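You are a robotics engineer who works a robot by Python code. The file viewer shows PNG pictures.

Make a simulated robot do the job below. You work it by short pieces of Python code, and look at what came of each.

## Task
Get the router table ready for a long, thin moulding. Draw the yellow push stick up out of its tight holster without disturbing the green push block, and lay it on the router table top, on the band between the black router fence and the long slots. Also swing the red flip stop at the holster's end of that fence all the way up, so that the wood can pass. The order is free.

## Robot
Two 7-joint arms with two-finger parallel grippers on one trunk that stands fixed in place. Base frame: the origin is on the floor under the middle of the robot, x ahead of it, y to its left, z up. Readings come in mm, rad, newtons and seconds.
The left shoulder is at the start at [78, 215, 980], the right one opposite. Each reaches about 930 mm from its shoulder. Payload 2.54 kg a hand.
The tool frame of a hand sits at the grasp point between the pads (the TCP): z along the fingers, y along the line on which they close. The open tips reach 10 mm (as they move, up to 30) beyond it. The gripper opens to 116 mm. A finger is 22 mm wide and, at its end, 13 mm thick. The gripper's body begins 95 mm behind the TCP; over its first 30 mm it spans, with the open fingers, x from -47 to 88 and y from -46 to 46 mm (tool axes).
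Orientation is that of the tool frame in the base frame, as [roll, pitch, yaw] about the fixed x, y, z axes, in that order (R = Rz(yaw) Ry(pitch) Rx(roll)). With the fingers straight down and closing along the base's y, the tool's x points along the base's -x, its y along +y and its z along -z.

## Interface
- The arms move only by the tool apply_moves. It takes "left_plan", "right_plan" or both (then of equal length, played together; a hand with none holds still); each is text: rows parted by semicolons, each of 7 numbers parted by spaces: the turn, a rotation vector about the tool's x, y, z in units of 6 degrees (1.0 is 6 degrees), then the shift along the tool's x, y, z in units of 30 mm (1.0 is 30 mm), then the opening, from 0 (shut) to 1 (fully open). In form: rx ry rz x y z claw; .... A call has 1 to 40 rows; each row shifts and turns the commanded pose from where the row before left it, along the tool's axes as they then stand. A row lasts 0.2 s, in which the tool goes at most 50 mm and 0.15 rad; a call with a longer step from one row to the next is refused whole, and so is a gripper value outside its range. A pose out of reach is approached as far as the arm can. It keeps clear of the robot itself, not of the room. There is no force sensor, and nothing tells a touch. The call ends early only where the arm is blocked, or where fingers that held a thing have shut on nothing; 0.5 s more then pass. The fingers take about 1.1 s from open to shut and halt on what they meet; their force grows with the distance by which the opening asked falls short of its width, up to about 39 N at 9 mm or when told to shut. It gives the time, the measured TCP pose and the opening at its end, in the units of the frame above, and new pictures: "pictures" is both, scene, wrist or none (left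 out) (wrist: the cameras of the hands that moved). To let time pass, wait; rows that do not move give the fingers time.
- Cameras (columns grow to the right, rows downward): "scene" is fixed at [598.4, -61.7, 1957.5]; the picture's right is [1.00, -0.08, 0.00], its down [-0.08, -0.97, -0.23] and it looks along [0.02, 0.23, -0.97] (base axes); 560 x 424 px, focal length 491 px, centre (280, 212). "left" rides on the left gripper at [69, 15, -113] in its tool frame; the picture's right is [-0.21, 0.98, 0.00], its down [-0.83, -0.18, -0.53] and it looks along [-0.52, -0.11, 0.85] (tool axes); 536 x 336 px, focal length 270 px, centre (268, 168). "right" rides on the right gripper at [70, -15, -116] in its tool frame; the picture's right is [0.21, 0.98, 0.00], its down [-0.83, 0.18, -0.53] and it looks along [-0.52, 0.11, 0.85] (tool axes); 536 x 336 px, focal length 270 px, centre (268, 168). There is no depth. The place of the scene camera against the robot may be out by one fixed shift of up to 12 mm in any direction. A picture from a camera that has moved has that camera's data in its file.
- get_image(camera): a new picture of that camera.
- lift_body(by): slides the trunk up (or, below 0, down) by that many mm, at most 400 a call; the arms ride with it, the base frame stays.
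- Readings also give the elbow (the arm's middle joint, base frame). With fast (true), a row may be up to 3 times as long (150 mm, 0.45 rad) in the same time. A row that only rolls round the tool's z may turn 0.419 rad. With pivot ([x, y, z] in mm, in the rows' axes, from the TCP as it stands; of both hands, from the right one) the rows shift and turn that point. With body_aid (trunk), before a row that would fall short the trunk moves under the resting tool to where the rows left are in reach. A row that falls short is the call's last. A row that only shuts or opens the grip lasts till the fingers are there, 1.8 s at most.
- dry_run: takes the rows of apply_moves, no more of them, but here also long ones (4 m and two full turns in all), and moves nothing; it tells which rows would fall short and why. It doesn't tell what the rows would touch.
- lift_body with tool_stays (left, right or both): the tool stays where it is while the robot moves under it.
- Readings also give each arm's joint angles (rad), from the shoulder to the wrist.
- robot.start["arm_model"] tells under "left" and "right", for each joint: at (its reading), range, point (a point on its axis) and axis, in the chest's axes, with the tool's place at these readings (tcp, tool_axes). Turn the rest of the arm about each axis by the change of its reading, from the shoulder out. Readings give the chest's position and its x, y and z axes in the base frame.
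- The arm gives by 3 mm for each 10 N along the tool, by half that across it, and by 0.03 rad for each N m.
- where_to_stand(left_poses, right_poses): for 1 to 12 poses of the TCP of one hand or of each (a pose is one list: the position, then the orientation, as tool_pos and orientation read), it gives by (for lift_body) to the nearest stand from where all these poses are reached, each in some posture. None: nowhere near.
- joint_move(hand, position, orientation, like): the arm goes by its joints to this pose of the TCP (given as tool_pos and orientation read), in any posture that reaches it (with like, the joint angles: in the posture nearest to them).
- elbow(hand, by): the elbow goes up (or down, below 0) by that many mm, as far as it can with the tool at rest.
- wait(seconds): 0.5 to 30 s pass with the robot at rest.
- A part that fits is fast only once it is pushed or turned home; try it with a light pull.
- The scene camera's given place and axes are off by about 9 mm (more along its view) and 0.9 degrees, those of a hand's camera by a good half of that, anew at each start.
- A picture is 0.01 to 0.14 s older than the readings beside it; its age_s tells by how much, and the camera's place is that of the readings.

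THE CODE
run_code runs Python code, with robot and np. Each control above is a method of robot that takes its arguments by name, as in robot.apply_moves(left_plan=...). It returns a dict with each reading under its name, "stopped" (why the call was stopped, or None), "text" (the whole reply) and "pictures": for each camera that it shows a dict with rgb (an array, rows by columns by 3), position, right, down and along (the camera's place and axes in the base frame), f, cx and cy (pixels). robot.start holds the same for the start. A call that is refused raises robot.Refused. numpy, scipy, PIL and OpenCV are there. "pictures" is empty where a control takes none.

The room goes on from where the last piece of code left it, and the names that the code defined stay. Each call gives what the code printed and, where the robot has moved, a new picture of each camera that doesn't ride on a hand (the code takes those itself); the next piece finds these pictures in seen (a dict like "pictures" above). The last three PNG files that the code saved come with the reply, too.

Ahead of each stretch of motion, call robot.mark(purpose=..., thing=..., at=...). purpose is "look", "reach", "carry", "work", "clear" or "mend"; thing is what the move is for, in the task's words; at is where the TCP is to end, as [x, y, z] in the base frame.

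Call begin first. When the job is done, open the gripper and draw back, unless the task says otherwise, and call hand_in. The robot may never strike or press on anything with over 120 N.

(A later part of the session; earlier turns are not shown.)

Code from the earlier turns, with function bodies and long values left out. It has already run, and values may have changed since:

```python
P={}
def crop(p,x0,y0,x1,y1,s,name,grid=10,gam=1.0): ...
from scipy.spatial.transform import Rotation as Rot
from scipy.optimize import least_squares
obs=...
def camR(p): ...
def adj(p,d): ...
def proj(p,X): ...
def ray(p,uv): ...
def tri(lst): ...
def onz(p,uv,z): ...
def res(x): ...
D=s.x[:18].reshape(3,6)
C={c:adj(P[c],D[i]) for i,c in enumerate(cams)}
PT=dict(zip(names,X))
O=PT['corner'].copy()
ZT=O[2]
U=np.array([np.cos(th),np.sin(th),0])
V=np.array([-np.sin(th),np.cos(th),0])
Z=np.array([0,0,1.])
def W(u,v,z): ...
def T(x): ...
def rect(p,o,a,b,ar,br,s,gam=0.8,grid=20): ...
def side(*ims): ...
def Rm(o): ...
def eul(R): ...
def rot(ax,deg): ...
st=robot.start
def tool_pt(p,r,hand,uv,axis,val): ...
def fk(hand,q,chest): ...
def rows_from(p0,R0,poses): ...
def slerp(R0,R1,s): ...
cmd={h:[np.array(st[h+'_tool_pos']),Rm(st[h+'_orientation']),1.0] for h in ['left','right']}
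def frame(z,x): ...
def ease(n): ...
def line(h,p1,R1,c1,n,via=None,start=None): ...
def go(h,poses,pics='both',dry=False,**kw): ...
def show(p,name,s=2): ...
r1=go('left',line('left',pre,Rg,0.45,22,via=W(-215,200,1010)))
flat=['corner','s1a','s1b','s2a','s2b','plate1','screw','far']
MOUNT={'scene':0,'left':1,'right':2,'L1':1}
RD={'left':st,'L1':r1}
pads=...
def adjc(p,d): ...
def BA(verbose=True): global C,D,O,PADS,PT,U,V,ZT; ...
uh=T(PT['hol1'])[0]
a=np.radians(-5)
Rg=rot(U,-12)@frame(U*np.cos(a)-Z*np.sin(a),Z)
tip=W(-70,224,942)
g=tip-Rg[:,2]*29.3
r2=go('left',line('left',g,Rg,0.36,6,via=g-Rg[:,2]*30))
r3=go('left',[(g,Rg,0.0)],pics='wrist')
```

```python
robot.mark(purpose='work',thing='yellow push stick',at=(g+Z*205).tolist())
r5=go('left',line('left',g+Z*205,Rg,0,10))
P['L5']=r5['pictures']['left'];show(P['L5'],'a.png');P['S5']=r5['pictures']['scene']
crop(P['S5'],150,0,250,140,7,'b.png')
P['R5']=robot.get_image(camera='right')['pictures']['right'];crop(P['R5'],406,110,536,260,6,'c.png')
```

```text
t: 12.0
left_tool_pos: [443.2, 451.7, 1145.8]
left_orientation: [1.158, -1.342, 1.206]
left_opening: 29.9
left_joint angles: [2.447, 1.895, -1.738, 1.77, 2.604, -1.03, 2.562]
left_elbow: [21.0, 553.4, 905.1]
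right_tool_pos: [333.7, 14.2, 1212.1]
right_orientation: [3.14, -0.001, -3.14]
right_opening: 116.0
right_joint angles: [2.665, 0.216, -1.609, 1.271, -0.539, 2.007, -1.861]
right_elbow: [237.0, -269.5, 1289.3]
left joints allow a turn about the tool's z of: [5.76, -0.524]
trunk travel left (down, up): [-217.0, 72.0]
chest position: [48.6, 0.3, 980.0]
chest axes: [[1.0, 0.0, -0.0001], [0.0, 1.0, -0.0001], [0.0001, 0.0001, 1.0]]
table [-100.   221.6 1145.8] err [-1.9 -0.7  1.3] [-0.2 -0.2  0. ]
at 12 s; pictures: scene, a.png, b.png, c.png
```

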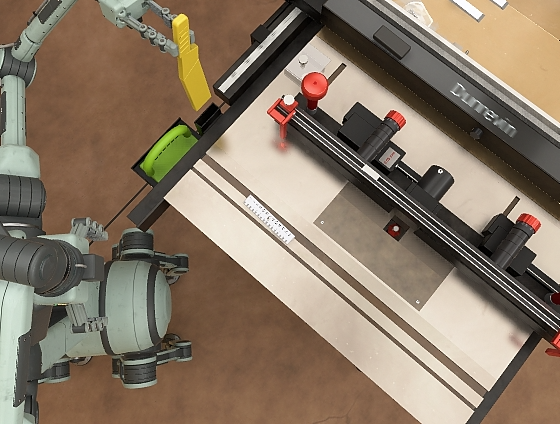

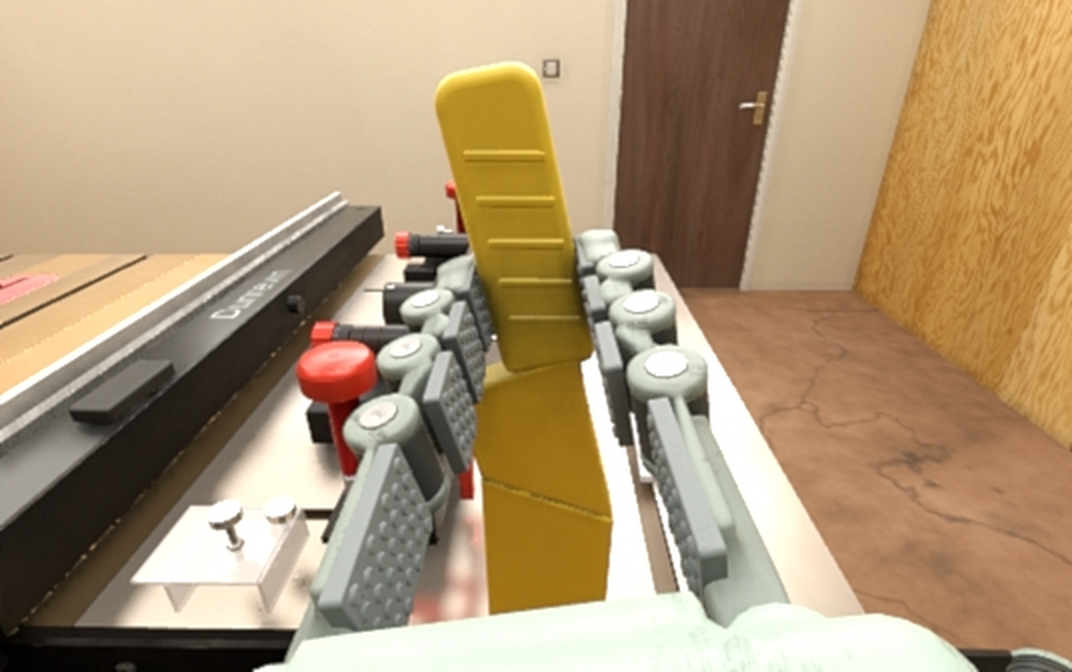

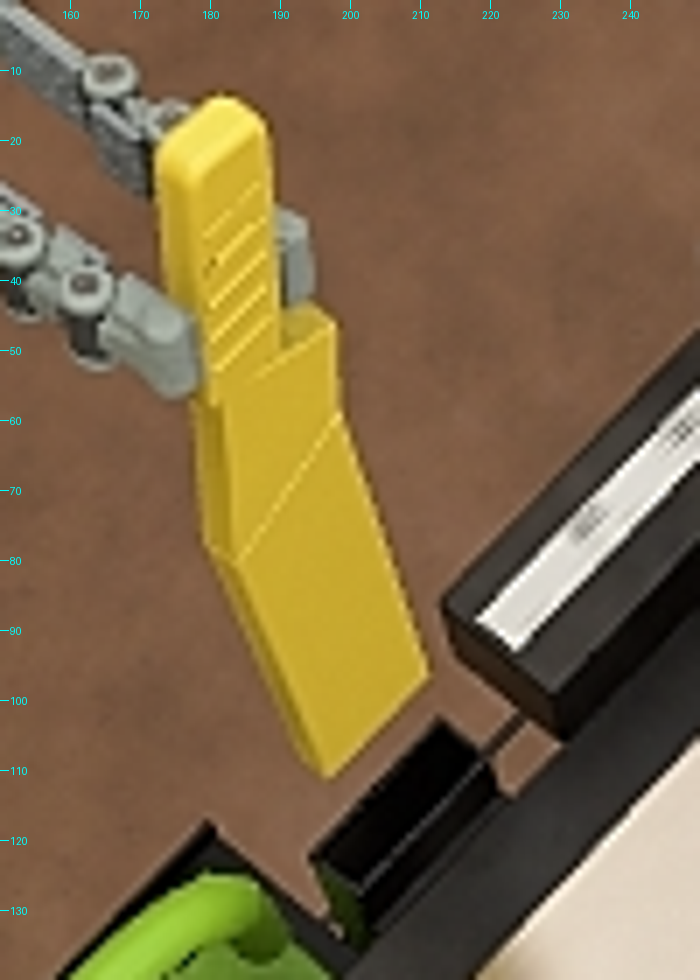

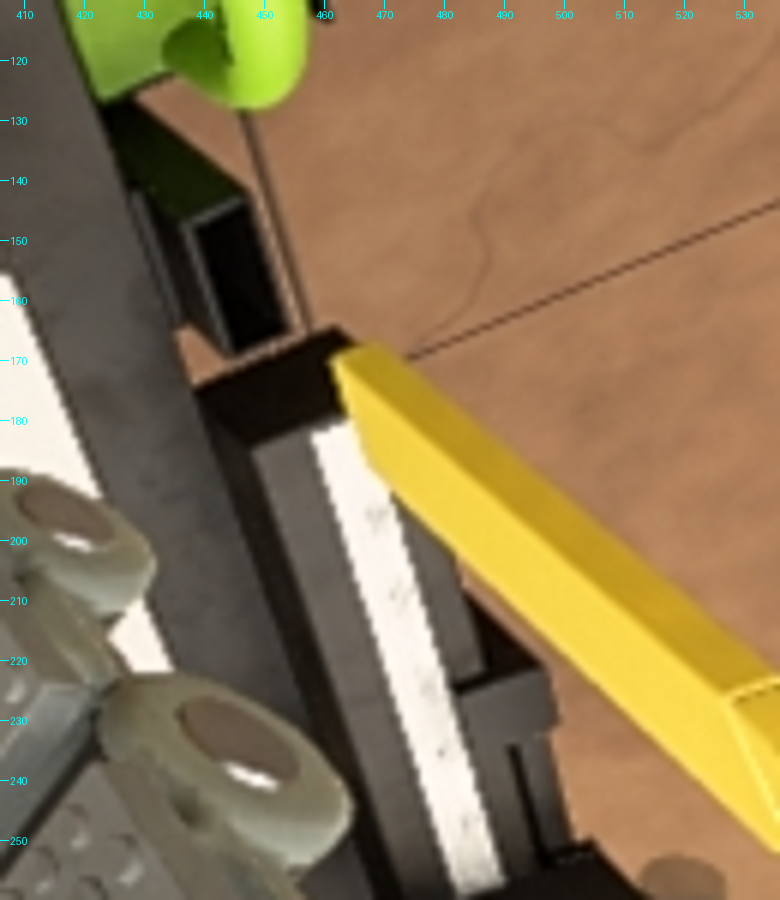

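```python
def cam(p,h): return adjc(p,D[{'scene':0,'left':1,'right':2}[h]])
def scn(p): q=dict(C['scene']);q['rgb']=p['rgb'];return q
t1=tri([(C['scene'],(196.8,111.3)),(C['right'],(461,169))]);t2=tri([(C['scene'],(211.3,96.3)),(C['right'],(467.3,187.5))])
print(T(t1),T(t2))
p0,R0,_=cmd['left']
tip0=(t1+t2)/2; tl=R0.T@(tip0-p0)
Rp=rot(V,90)@Rg
tip1=W(80,212,ZT+22)
poses=[]
for s in ease(22):
    R=rot(V,90*s)@Rg
    tp=tip0+(tip1-tip0)*s+Z*30*np.sin(np.pi*s**0.8)
    poses.append((tp-R@tl,R,0))
print([T(p) for p,_,_ in poses[::3]],T(poses[-1][0]))
go('left',poses,dry=True)
if T(tip0)[2]>880:
    robot.mark(purpose='carry',thing='yellow push stick',at=poses[-1][0].tolist())
    r6=go('left',poses)
    if r6:
        P['L6']=r6['pictures']['left'];show(P['L6'],'a.png');P['S6']=r6['pictures']['scene']
        P['R6']=robot.get_image(camera='right')['pictures']['right'];show(P['R6'],'b.png')
```

```text
[-68.9 194.  905.8] [-68.5 242.2 908.3]
[array([ -90.9,  223.4, 1148.3]), array([ -19.9,  222.5, 1161.5]), array([  56.9,  221.6, 1155.1]), array([ 129.3,  220.7, 1129.4]), array([ 194.5,  219.8, 1087.1]), array([ 250.2,  218.9, 1031.5]), array([294.5, 218. , 966.9]), array([317.4, 217.4, 920.1])] [317.4 217.4 920.1]
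every row is in reach
t: 16.9
left_tool_pos: [735.6, 152.0, 920.8]
left_orientation: [3.14, -0.096, -0.574]
left_opening: 29.9
left_joint angles: [2.028, 0.201, -2.183, 0.681, 2.26, -1.536, 2.927]
left_elbow: [394.1, 269.1, 1121.4]
right_tool_pos: [333.6, 14.2, 1212.2]
right_orientation: [3.14, -0.001, -3.14]
right_opening: 116.0
right_joint angles: [2.665, 0.216, -1.609, 1.271, -0.539, 2.007, -1.861]
right_elbow: [237.0, -269.5, 1289.3]
left joints allow a turn about the tool's z of: [5.934, -0.175]
trunk travel left (down, up): [-217.0, 72.0]
chest position: [48.6, 0.4, 979.8]
chest axes: [[1.0, -0.0001, 0.0], [0.0001, 1.0, -0.0001], [0.0, 0.0001, 1.0]]
table [318.6 217.  920.8] err [ 0.6 -1.1  0.7] [-0.3 -0.4  0.2]
at 17 s; pictures: scene, a.png, b.png
```

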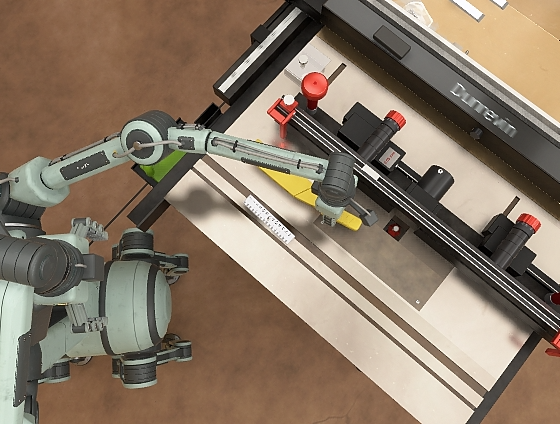

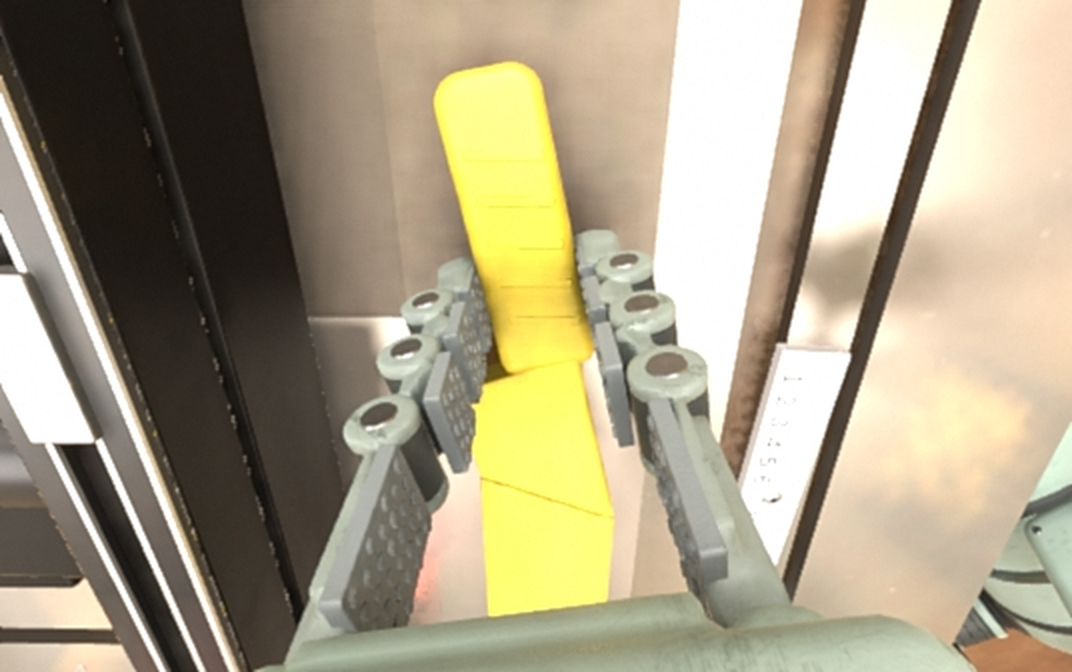

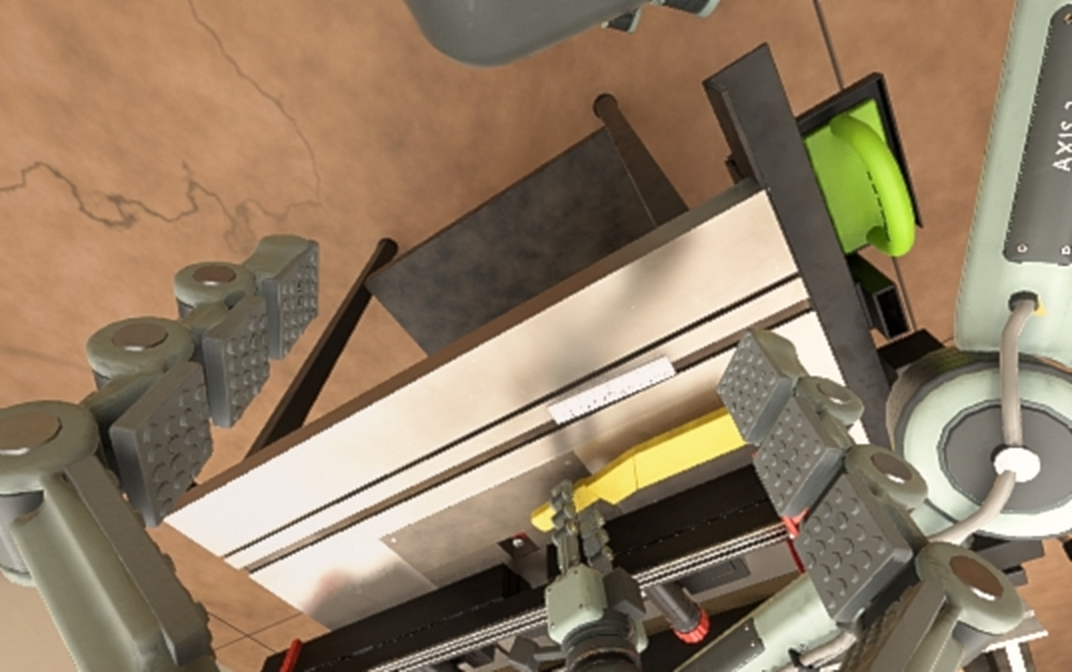

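```python
obs['ru3']={'scene':(295.3,237.3),'right':(279,212.3),'L1':(320.5,92.5),'L6':(388.5,173.3)}
obs['ru4']={'scene':(288,244.8),'right':(273.3,203),'L1':(333.5,92.5),'L6':(425.5,176)}
obs['pf']={'scene':(348,181),'right':(312.3,257),'left':(253.5,282.5),'L6':(154,158.3)}
flat.append('pf');MOUNT['L6']=1;MOUNT['L4']=1;MOUNT['L2']=1
for n,uv in {'corner':(473.5,238),'s1a':(391.5,237),'s1b':(383.5,236.7),'far':(333,90),'fbase':(144,195),'knob':(189.3,109)}.items(): obs[n]['L4']=uv
for n,uv in {'corner':(497.5,183),'s1a':(406,182.7),'s1b':(397,182.7),'far':(333.5,71),'fbase':(130.5,146.5),'knob':(180,47),'hol1':(318,283),'hol2':(228.5,282.5)}.items(): obs[n]['L2']=uv
BA()
for uv in [(399,0),(362,225),(490,0),(398,297)]: print(T(onz(C['L6'],uv,ZT)))
```

```text
cost 56.3749438522411 th -45.056715365969914 O [356.7 223.5   0. ] 866.6563350326376
[[  2.9   7.9   7.3]
 [  1.7   4.4 -12.4]
 [  1.   -0.2  -0.9]] [[ 0.6  0.1  0.1]
 [-0.4 -0.2 -0.1]
 [-0.1 -0.2  0.2]]
pads [[ 10.   57.2   8.3]
 [ 10.3  58.  -13.7]
 [ 10.4  25.5  26.3]
 [ 10.5  25.7   3.3]]
corner [  0.    0.  866.7] 0.5
s1a [ -0.5  89.1 866.9] 0.7
s1b [ -0.   97.8 866.9] 0.5
s2a [  0.3 122.3 866.9] 0.7
s2b [  0.1 141.3 866.9] 0.1
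plate1 [295.8 176.9 867. ] 1.3
screw [309.4 190.  866.9] 0.3
bit [444.7 288.2 861. ] 0.2
rail1 [-58.4 -90.2 798.6] 0.6
rail2 [ -1.3 -89.8 855. ] 0.3
tray1 [-154.1    4.4  760. ] 0.3
tray2 [-153.7  185.   761.3] 0.3
top [-76.5 237.3 998.4] 0.7
knob [ 95.6 323.  985. ] 0.5
ftip [113.4 283.7 878.5] 0.8
fA [ 71.2 276.8 967.2] 0.8
fB [116.7 278.3 968.7] 0.7
fC [ 72.9 318.5 968.2] 0.1
step [-78.9 250.6 901.2] 0.2
junc [-75.8 208.7 915.5] 0.1
hol1 [-87.2 185.2 827.4] 1.0
hol2 [-86.4 254.1 827.2] 0.6
fbase [ 69.4 392.5 876.3] 0.8
tube [-109.4  281.8  846.3] 0.5
far [795.6   0.  866.9] 0.6
ru1 [146.  133.4 873.4] 0.4
ru2 [145.1 108.1 872.2] 0.3
hol3 [-65.4 184.9 828.6] 0.9
rib1 [-82.  231.6 978.9] 0.9
ru3 [285.9 126.7 874.1] 1.1
ru4 [284.   99.5 874.2] 0.8
pf [293.9 303.4 866.9] 0.9
[396.3 139.8 866.7]
[232.  136.1 866.7]
[396.2  87.1 866.7]
[142.2  86.4 866.7]
at 17 s; pictures: none, as the robot has not moved
```

```python
pl=W(320,216,897)
robot.mark(purpose='carry',thing='yellow push stick',at=pl.tolist())
r7=go('left',line('left',pl,Rp,0,6))
P['L7']=r7['pictures']['left'];show(P['L7'],'a.png')
P['R7']=robot.get_image(camera='right')['pictures']['right'];crop(P['R7'],250,180,390,290,7,'b.png')
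```

```text
t: 18.3
left_tool_pos: [735.9, 148.0, 900.8]
left_orientation: [-3.137, -0.09, -0.572]
left_opening: 29.9
left_joint angles: [2.016, 0.201, -2.215, 0.714, 2.272, -1.491, 2.941]
left_elbow: [392.7, 269.1, 1120.9]
right_tool_pos: [333.4, 14.2, 1212.2]
right_orientation: [3.14, -0.001, -3.14]
right_opening: 116.0
right_joint angles: [2.665, 0.216, -1.609, 1.271, -0.539, 2.007, -1.861]
right_elbow: [237.0, -269.5, 1289.3]
left joints allow a turn about the tool's z of: [5.934, -0.175]
trunk travel left (down, up): [-217.0, 72.0]
chest position: [48.5, 0.3, 980.1]
chest axes: [[1.0, 0.0, 0.0002], [0.0, 1.0, 0.0], [-0.0002, 0.0, 1.0]]
table [321.3 215.  900.8] err [ 0.2 -1.6  3.8] [ 0.1 -0.3  0.3]
at 18 s; pictures: scene, a.png, b.png
```

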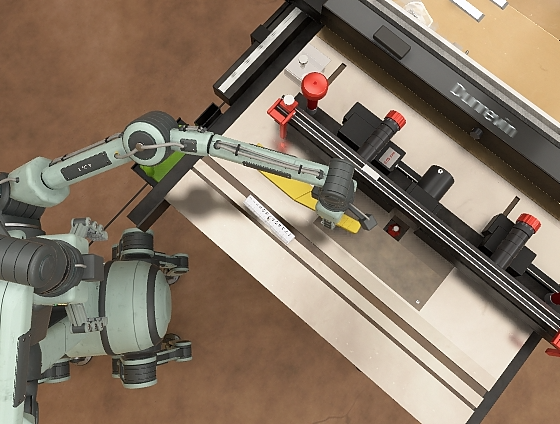

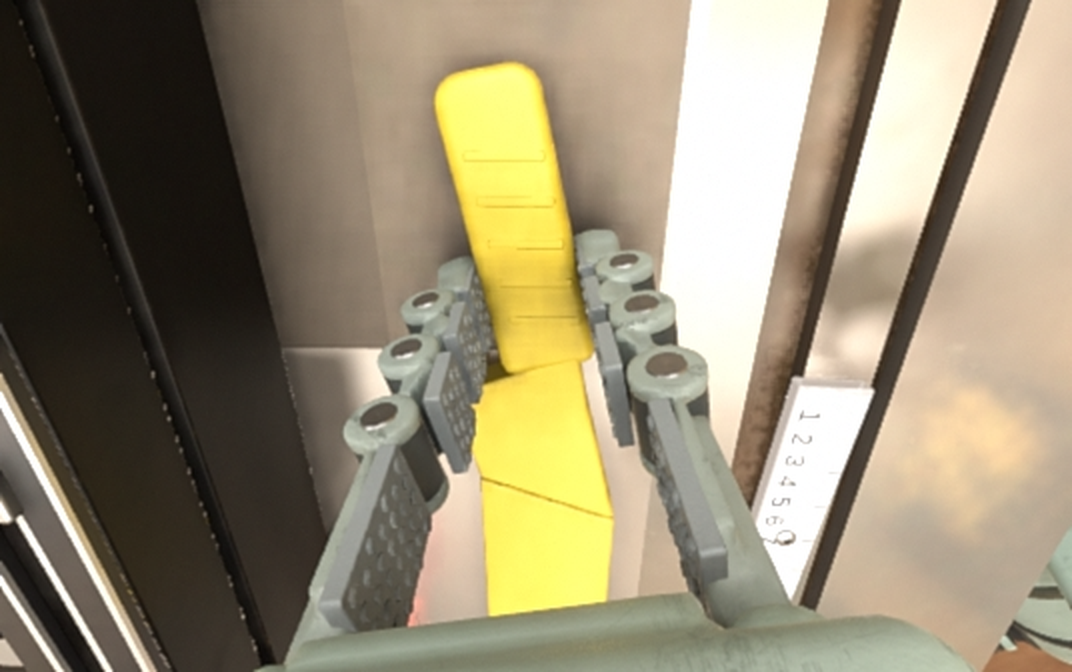

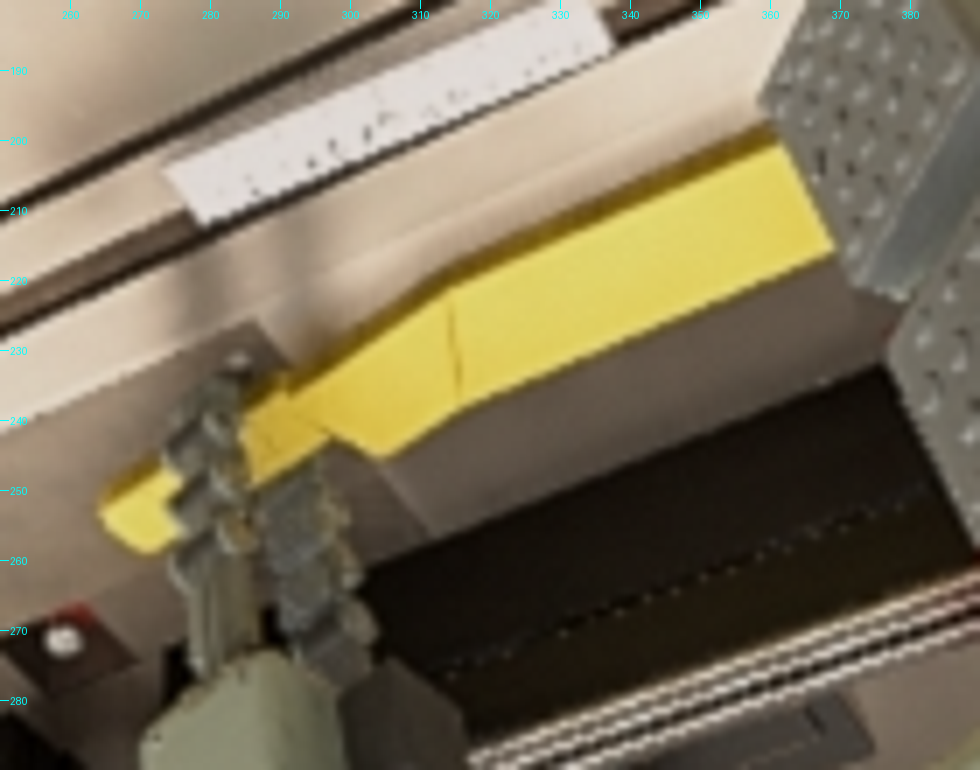

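```python
up=W(305,214,950)
robot.mark(purpose='clear',thing='yellow push stick',at=up.tolist())
s0=(pl+Z*2.5,Rp,0.46)
Rf0=frame(-Z,-V)
Rpre=rot(U,40)@Rf0
Ru=slerp(Rp,Rpre,0.04)
r8=go('left',[(pl+Z*2.5,Rp,0.2),s0]+line('left',up,Ru,0.46,5,via=W(320,216,935),start=s0))
P['L8']=r8['pictures']['left'];show(P['L8'],'a.png')
mid=W(190,212,965)
robot.mark(purpose='reach',thing='red flip stop',at=mid.tolist())
r9=go('left',line('left',mid,slerp(Rp,Rpre,0.65),0.36,11,via=W(260,212,975)))
P['L9']=r9['pictures']['left'];show(P['L9'],'b.png')
```

```text
t: 20.7
left_tool_pos: [723.5, 158.6, 951.7]
left_orientation: [-3.111, -0.066, -0.645]
left_opening: 52.9
left_joint angles: [2.075, 0.195, -2.18, 0.677, 2.243, -1.604, 2.861]
left_elbow: [386.6, 266.5, 1139.8]
right_tool_pos: [333.7, 14.2, 1212.1]
right_orientation: [3.14, -0.001, -3.14]
right_opening: 116.0
right_joint angles: [2.665, 0.216, -1.609, 1.271, -0.539, 2.007, -1.861]
right_elbow: [237.0, -269.5, 1289.3]
left joints allow a turn about the tool's z of: [5.934, -0.175]
trunk travel left (down, up): [-217.0, 72.0]
chest position: [48.6, 0.3, 979.9]
chest axes: [[1.0, 0.0, 0.0], [0.0, 1.0, 0.0], [0.0, 0.0, 1.0]]
table [305.  213.8 951.7] err [-0.2 -0.2  1.7] [ 0.1 -0.2  0.1]
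t: 23.3
left_tool_pos: [641.8, 237.3, 965.4]
left_orientation: [-2.949, 0.431, -1.665]
left_opening: 42.5
left_joint angles: [2.313, 0.468, -2.175, 1.415, 1.784, -1.59, 2.166]
left_elbow: [322.5, 360.2, 1189.4]
right_tool_pos: [333.7, 14.2, 1212.1]
right_orientation: [3.14, -0.001, -3.14]
right_opening: 116.0
right_joint angles: [2.665, 0.216, -1.607, 1.267, -0.539, 2.009, -1.861]
right_elbow: [238.1, -270.9, 1287.5]
left joints allow a turn about the tool's z of: [5.061, -0.873]
trunk travel left (down, up): [-217.0, 72.0]
chest position: [48.7, 0.3, 979.3]
chest axes: [[1.0, 0.0, -0.0001], [0.0, 1.0, 0.0], [0.0001, 0.0, 1.0]]
table [191.6 211.5 965.4] err [ 0.8 -1.5  0.4] [-0.1 -0.2 -0.2]
at 23 s; pictures: scene, a.png, b.png
```

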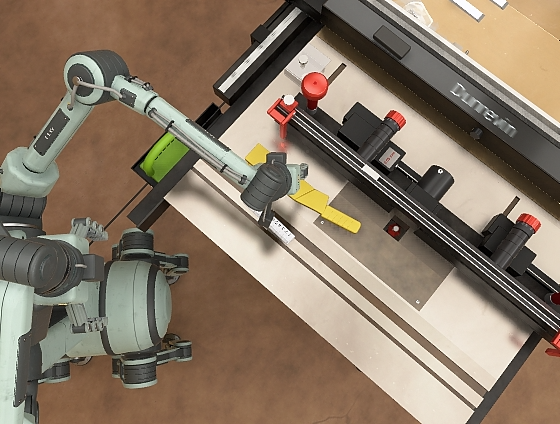

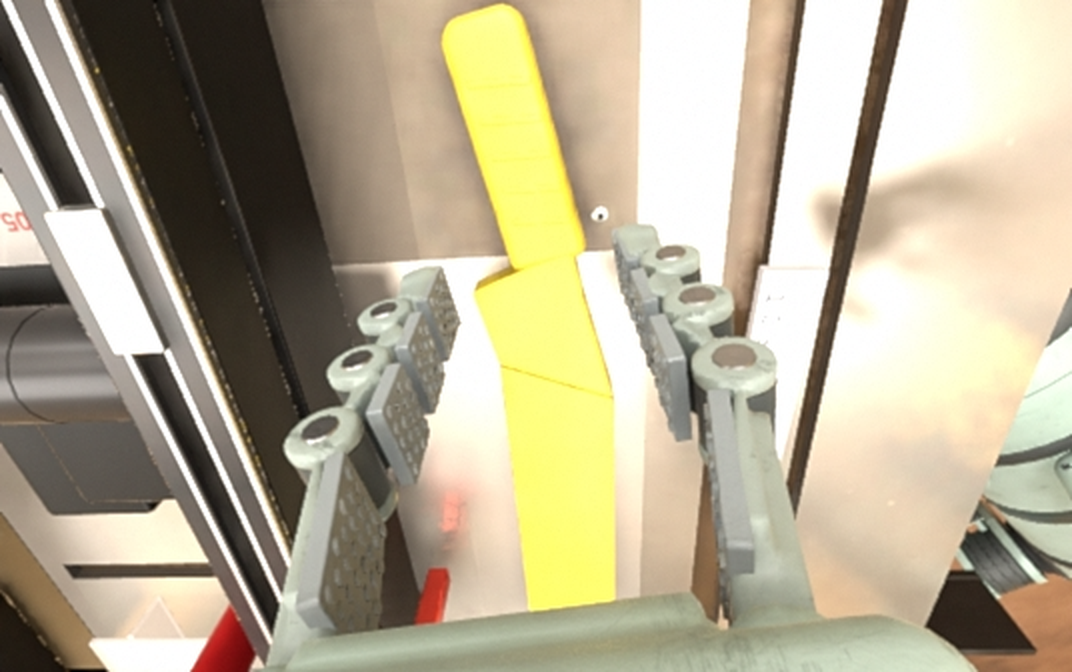

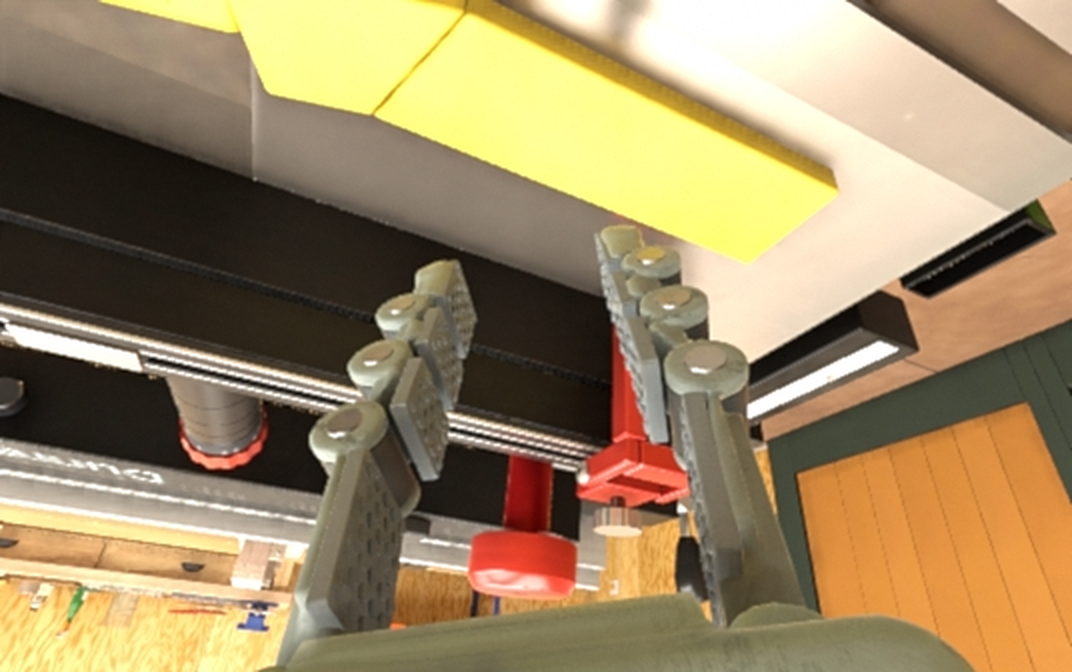

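```python
P['S9']=r9['pictures']['scene']
crop(P['L9'],270,160,360,280,9,'a.png',gam=0.7)
crop(P['S9'],255,85,315,150,14,'b.png',grid=5)
crop(P['L4'],160,95,245,150,12,'c.png',gam=0.7,grid=5)
```

```text
at 23 s; pictures: a.png, b.png, c.png
```

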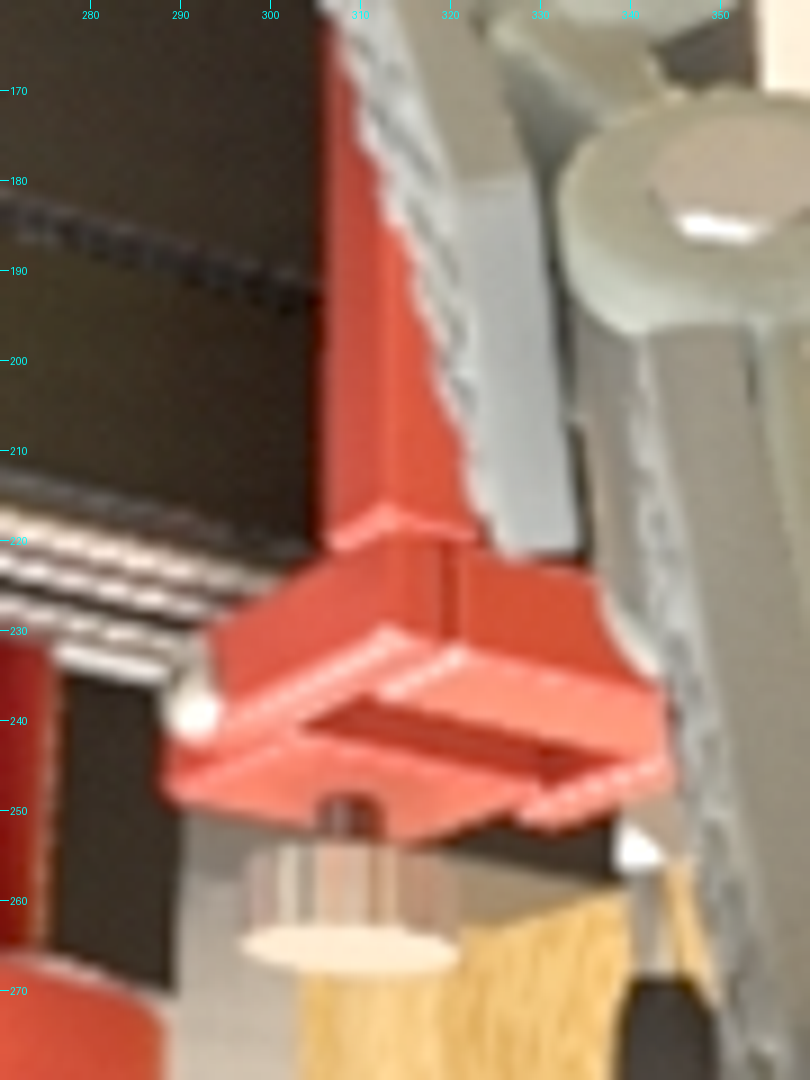

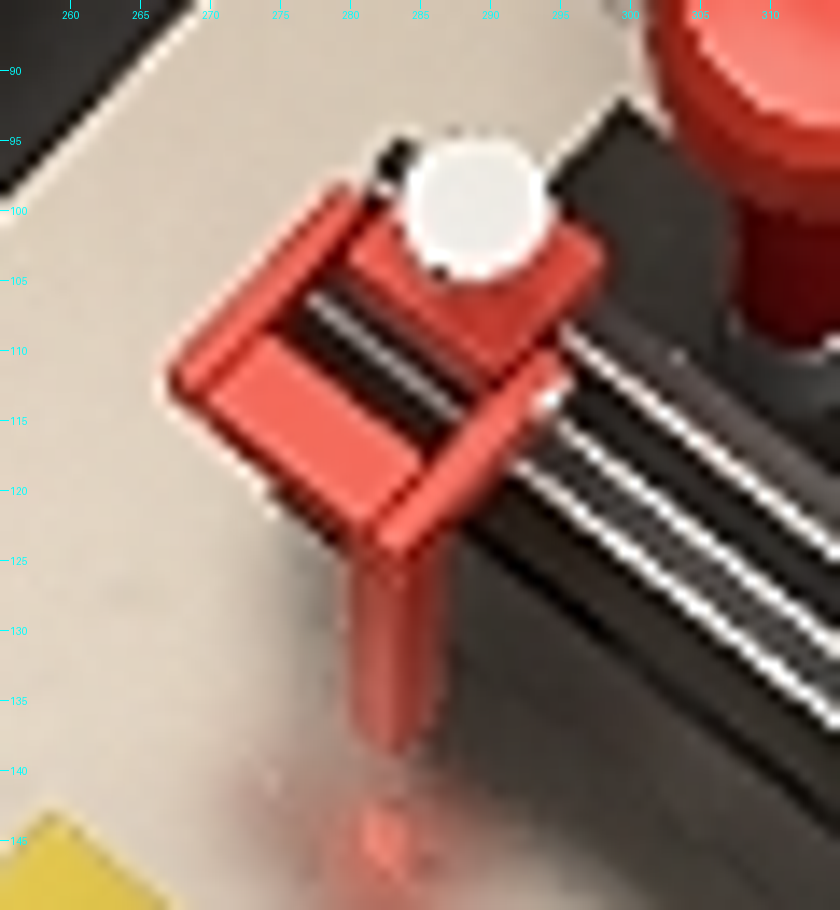

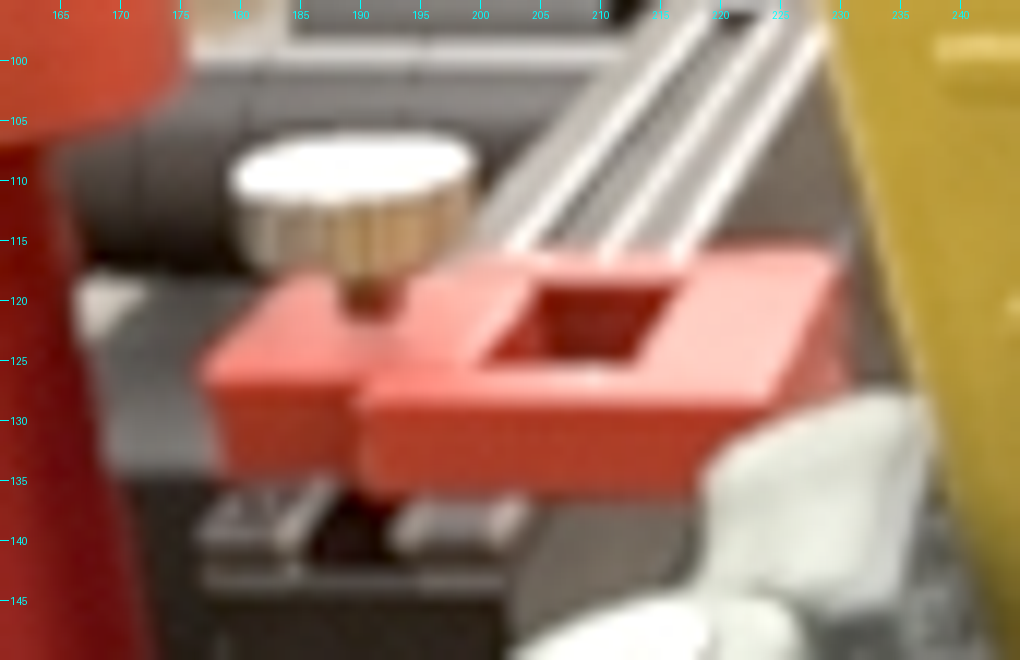

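```python
MOUNT['L9']=1;MOUNT['L8']=1
obs['pivot']={'scene':(294.5,113.2),'L9':(291,237)}
obs['knob']['L9']=(308.8,265.5)
obs['fB']={'scene':(283.3,124.7),'left':(292.3,276),'L9':(313,229.7),'L4':(230,115.7)}
obs['fA']['L4']=(224,128.3)
obs['fC']['L4']=(189.3,128.5)
obs['pf']['L9']=(127.5,90.3);obs['pf']['L8']=(166,133)
obs['screw']['L8']=(300,107)
obs['ru3']['L8']=(380,134);obs['ru4']['L8']=(414,135)
obs['redknob']={'scene':(315,83),'L4':(151,85),'L9':(261,291)}
BA()
ub=T(PT['fB'])[0]
side(rect(C['L9'],W(ub,0,0),V,Z,(260,350),(860,1000),6,grid=10),rect(C['L1'],W(ub-9,0,0),V,Z,(260,350),(860,1000),6,grid=10)).save('a.png')
```

```text
cost 73.78768072718904 th -44.96911875542769 O [355.4 223.6   0. ] 867.92638351267
[[  5.4   8.1   2.5]
 [  1.8   4.1 -15.7]
 [  0.6  -0.2  -4.2]] [[ 0.6  0.2  0.1]
 [-0.4 -0.1 -0.1]
 [-0.1 -0.2  0.3]]
pads [[ 10.2  58.5   9.1]
 [ 10.5  59.4 -13.4]
 [ 10.7  26.1  27.7]
 [ 10.8  26.3   4.1]]
corner [  0.    0.  867.9] 0.5
s1a [ -0.5  89.5 868.1] 0.7
s1b [ -0.   98.2 868.1] 0.5
s2a [  0.4 122.8 868.2] 0.7
s2b [  0.2 141.9 868.1] 0.1
plate1 [297.1 177.6 868.3] 1.3
screw [311.1 190.3 868.1] 0.3
bit [446.5 288.9 862.6] 0.1
rail1 [-58.6 -90.4 799.6] 0.6
rail2 [ -1.3 -90.1 856.2] 0.3
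tray1 [-154.6    4.6  760.9] 0.2
tray2 [-154.1  185.8  762.2] 0.2
top [-76.6 238.5 999.9] 0.7
knob [ 96.1 324.6 986.7] 0.7
ftip [114.2 285.  879.5] 0.8
fA [ 71.9 278.5 968.8] 1.0
fB [119.6 278.9 970.1] 0.4
fC [ 73.8 320.8 968.4] 0.3
step [-79.  251.9 902.1] 0.2
junc [-75.9 209.7 916.7] 0.2
hol1 [-87.4 186.  828.2] 1.0
hol2 [-86.6 255.3 827.8] 0.6
fbase [ 69.9 394.4 877.1] 0.7
tube [-109.6  283.2  847.2] 0.5
far [799.3  -0.  868.1] 0.5
ru1 [146.8 134.  874.6] 0.4
ru2 [145.9 108.6 873.4] 0.3
hol3 [-65.5 185.7 829.4] 0.9
rib1 [-82.2 232.7 980.5] 1.0
ru3 [287.3 127.  875.4] 1.1
ru4 [285.2  99.8 875.6] 0.8
pf [295.4 305.8 868.3] 1.1
pivot [120.1 316.5 966.5] 0.3
redknob [ 121.2  378.4 1009. ] 1.2
at 23 s; pictures: a.png
```

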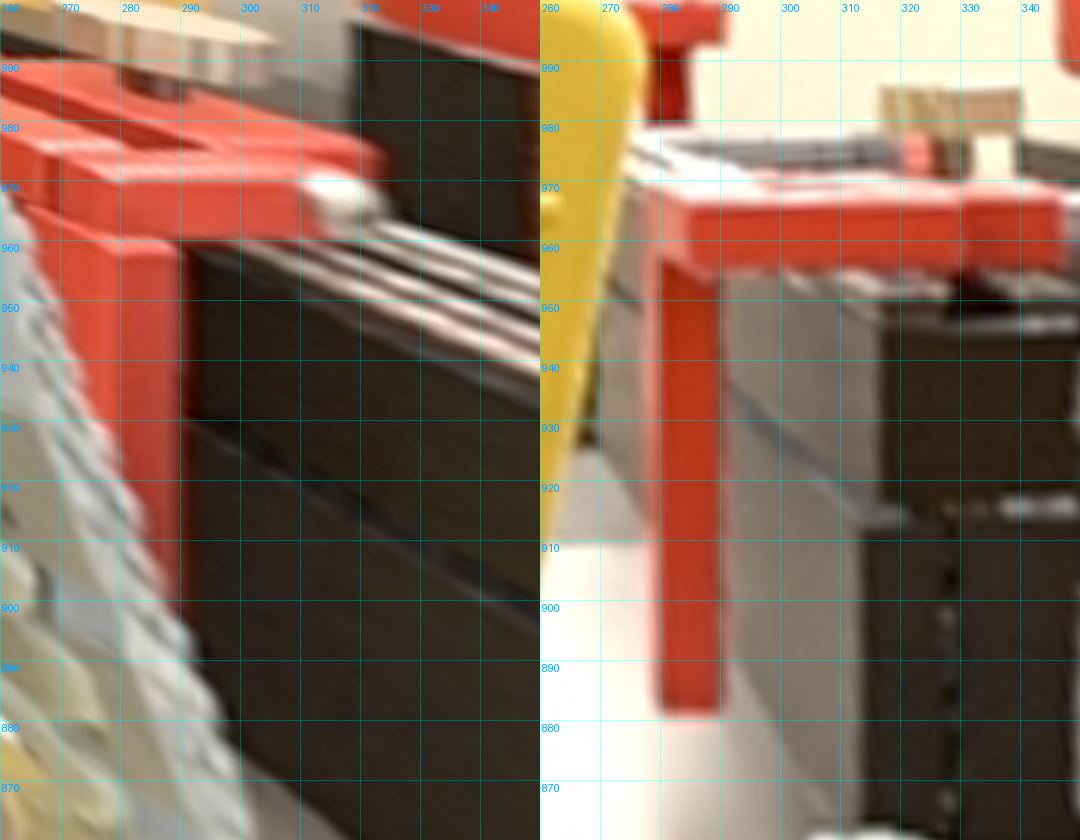

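```python
Rf0=frame(-Z,-V); Rpre=rot(U,38)@Rf0
GP=W(115.5,283.5,902); LG=21.5
gf=GP-Rpre[:,2]*LG
n=12;ss=ease(n);p0,R0,c0=cmd['left'];poses=[]
b1=gf-Rpre[:,2]*75; b2=gf-Rpre[:,2]*45
for s in ss:
    p=(1-s)**3*p0+3*s*(1-s)**2*b1+3*s*s*(1-s)*b2+s**3*gf
    k=min(1,s/0.7);k=1-(1-k)**1.5
    poses.append((p,slerp(R0,Rpre,k),c0+(0.28-c0)*s))
for p,R,c in poses: print(T(p+R[:,2]*30),round(c*116))
robot.mark(purpose='reach',thing='red flip stop',at=gf.tolist())
r10=go('left',poses)
P['L10']=r10['pictures']['left'];show(P['L10'],'a.png');crop(r10['pictures']['scene'],235,85,315,185,9,'b.png')
```

```text
[180.9 227.3 939.6] 41
[167.1 230.8 941.8] 41
[151.4 236.  943.1] 40
[139.3 241.5 942.5] 39
[130.4 247.2 940.1] 38
[124.2 253.2 936.1] 37
[120.1 259.5 930.5] 36
[117.6 266.1 923.5] 35
[116.1 273.  915.2] 34
[115.6 280.5 905.9] 33
[115.5 286.1 898.6] 33
[115.5 288.7 895.3] 32
t: 26.0
left_tool_pos: [628.6, 332.1, 919.6]
left_orientation: [-3.14, 0.666, -2.349]
left_opening: 32.7
left_joint angles: [2.292, 0.813, -2.173, 1.78, 1.36, -1.475, 1.656]
left_elbow: [273.6, 460.1, 1138.0]
right_tool_pos: [333.8, 14.2, 1212.1]
right_orientation: [3.14, -0.001, -3.14]
right_opening: 116.0
right_joint angles: [2.665, 0.216, -1.607, 1.269, -0.539, 2.009, -1.861]
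right_elbow: [238.1, -270.9, 1287.5]
left joints allow a turn about the tool's z of: [4.538, -1.396]
trunk travel left (down, up): [-217.0, 72.0]
chest position: [48.7, 0.3, 979.6]
chest axes: [[1.0, 0.0, -0.0002], [0.0, 1.0, 0.0], [0.0002, 0.0, 1.0]]
table [116.6 269.9 919.6] err [ 0.5 -1.1  0.7] [ 0.1 -0.2  0.3]
at 26 s; pictures: scene, a.png, b.png
```

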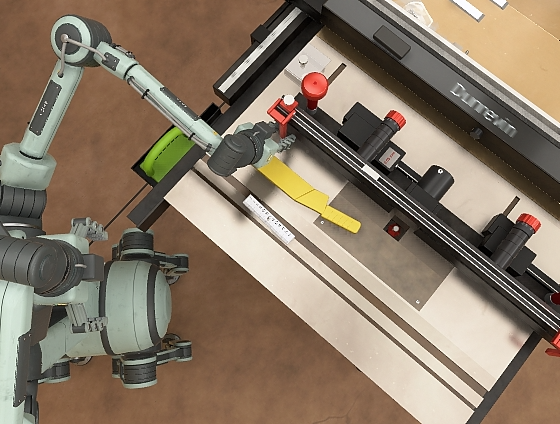

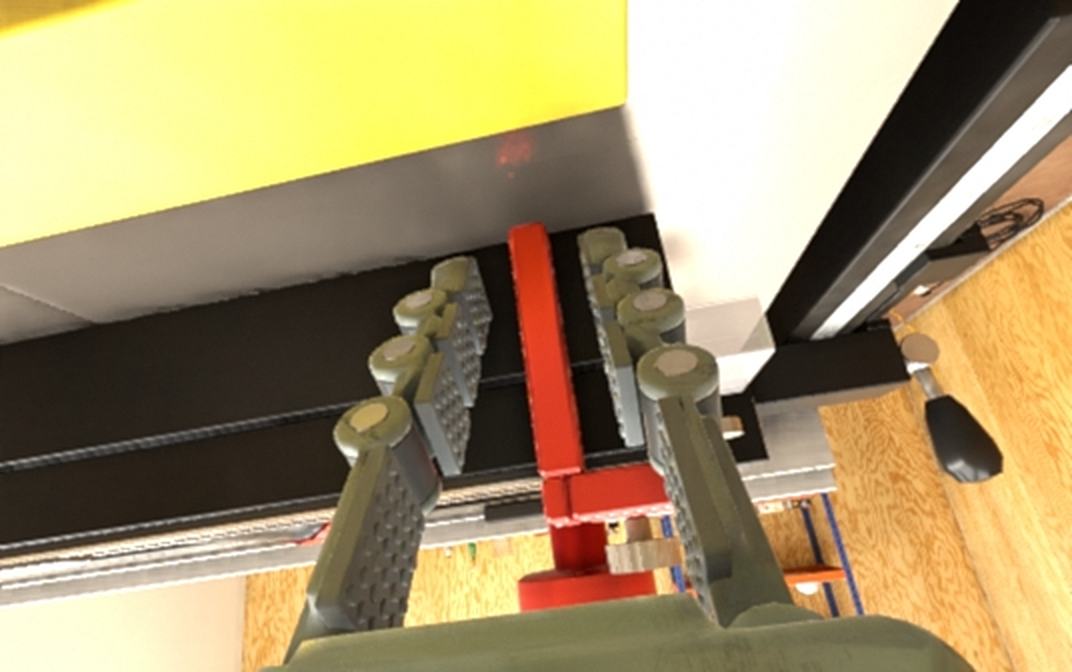

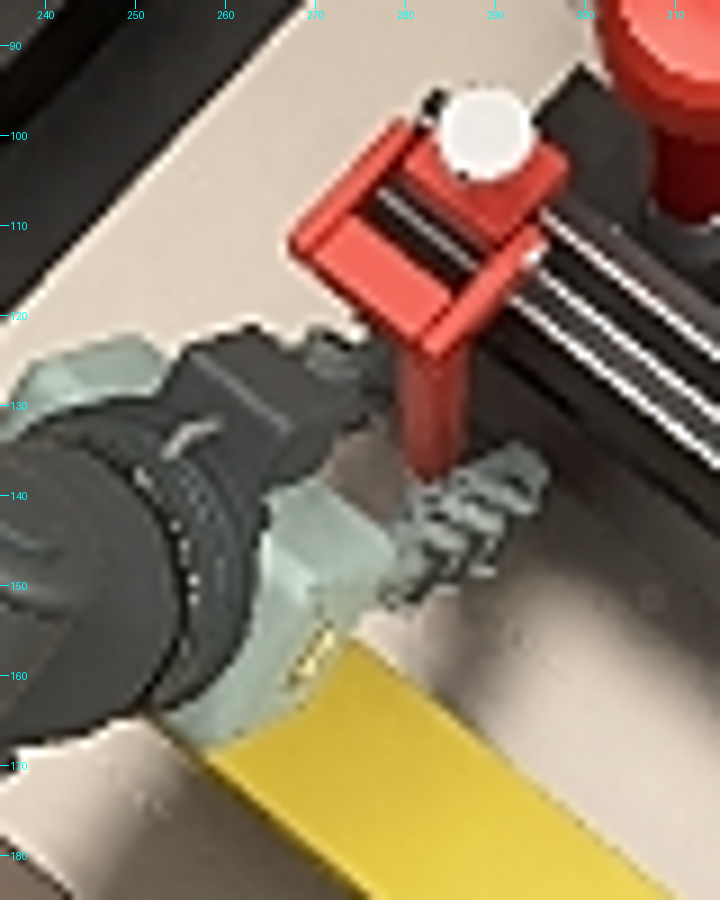

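```python
PV=W(115.5,316.5,965.5)
def tilt(th): return float(np.interp(th,[0,90,130],[38,2,-2]))
def fpose(th,c):
    R=rot(U,tilt(th))@Rf0
    return (PV+rot(U,-th)@(GP-PV)-R[:,2]*LG,R,c)
print([T(fpose(t,0)[0]+fpose(t,0)[1][:,2]*LG) for t in (0,45,90)])
cg=0.05
r11=go('left',[fpose(0,cg)],pics='wrist'); show(r11['pictures']['left'],'a.png')
if 7.5<r11['left_opening']<15:
    robot.mark(purpose='work',thing='red flip stop',at=fpose(70,cg)[0].tolist())
    r12=go('left',[fpose(70*s,cg) for s in ease(14)])
    P['L12']=r12['pictures']['left'];show(P['L12'],'b.png');crop(r12['pictures']['scene'],235,70,315,170,9,'c.png')
```

```text
[array([115.5, 283.5, 902. ]), array([115.5, 248.3, 943.9]), array([115.5, 253. , 998.5])]
t: 27.0
left_tool_pos: [628.5, 333.8, 919.0]
left_orientation: [-3.141, 0.668, -2.351]
left_opening: 11.9
left_joint angles: [2.292, 0.813, -2.175, 1.782, 1.36, -1.478, 1.655]
left_elbow: [273.6, 460.1, 1138.0]
right_tool_pos: [333.4, 14.3, 1212.2]
right_orientation: [3.14, -0.001, -3.14]
right_opening: 116.0
right_joint angles: [2.665, 0.216, -1.607, 1.269, -0.539, 2.009, -1.861]
right_elbow: [238.1, -270.9, 1287.5]
left joints allow a turn about the tool's z of: [4.538, -1.396]
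trunk travel left (down, up): [-217.0, 72.0]
chest position: [48.4, 0.5, 979.6]
chest axes: [[1.0, 0.0, 0.0002], [0.0, 1.0, -0.0002], [-0.0002, 0.0002, 1.0]]
table [115.3 271.  919. ] err [0.4 0.6 0.1] [ 0.2 -0.2  0.2]
t: 30.1
left_tool_pos: [606.5, 310.5, 995.9]
left_orientation: [3.136, 0.157, -2.357]
left_opening: 11.9
left_joint angles: [2.292, 0.744, -2.002, 1.346, 1.895, -1.733, 1.292]
left_elbow: [287.2, 438.9, 1149.3]
right_tool_pos: [333.1, 13.7, 1212.3]
right_orientation: [3.14, -0.001, -3.14]
right_opening: 116.0
right_joint angles: [2.665, 0.216, -1.607, 1.271, -0.539, 2.009, -1.861]
right_elbow: [238.1, -270.9, 1287.5]
left joints allow a turn about the tool's z of: [4.189, -1.745]
trunk travel left (down, up): [-217.0, 72.0]
chest position: [48.2, -0.0, 979.8]
chest axes: [[1.0, 0.0, 0.0006], [0.0, 1.0, 0.0004], [-0.0006, -0.0004, 1.0]]
table [116.3 239.  995.9] err [-1.5 -2.5 -0.1] [-0.5  0.9 -0. ]
at 30 s; pictures: scene, a.png, b.png, c.png
```

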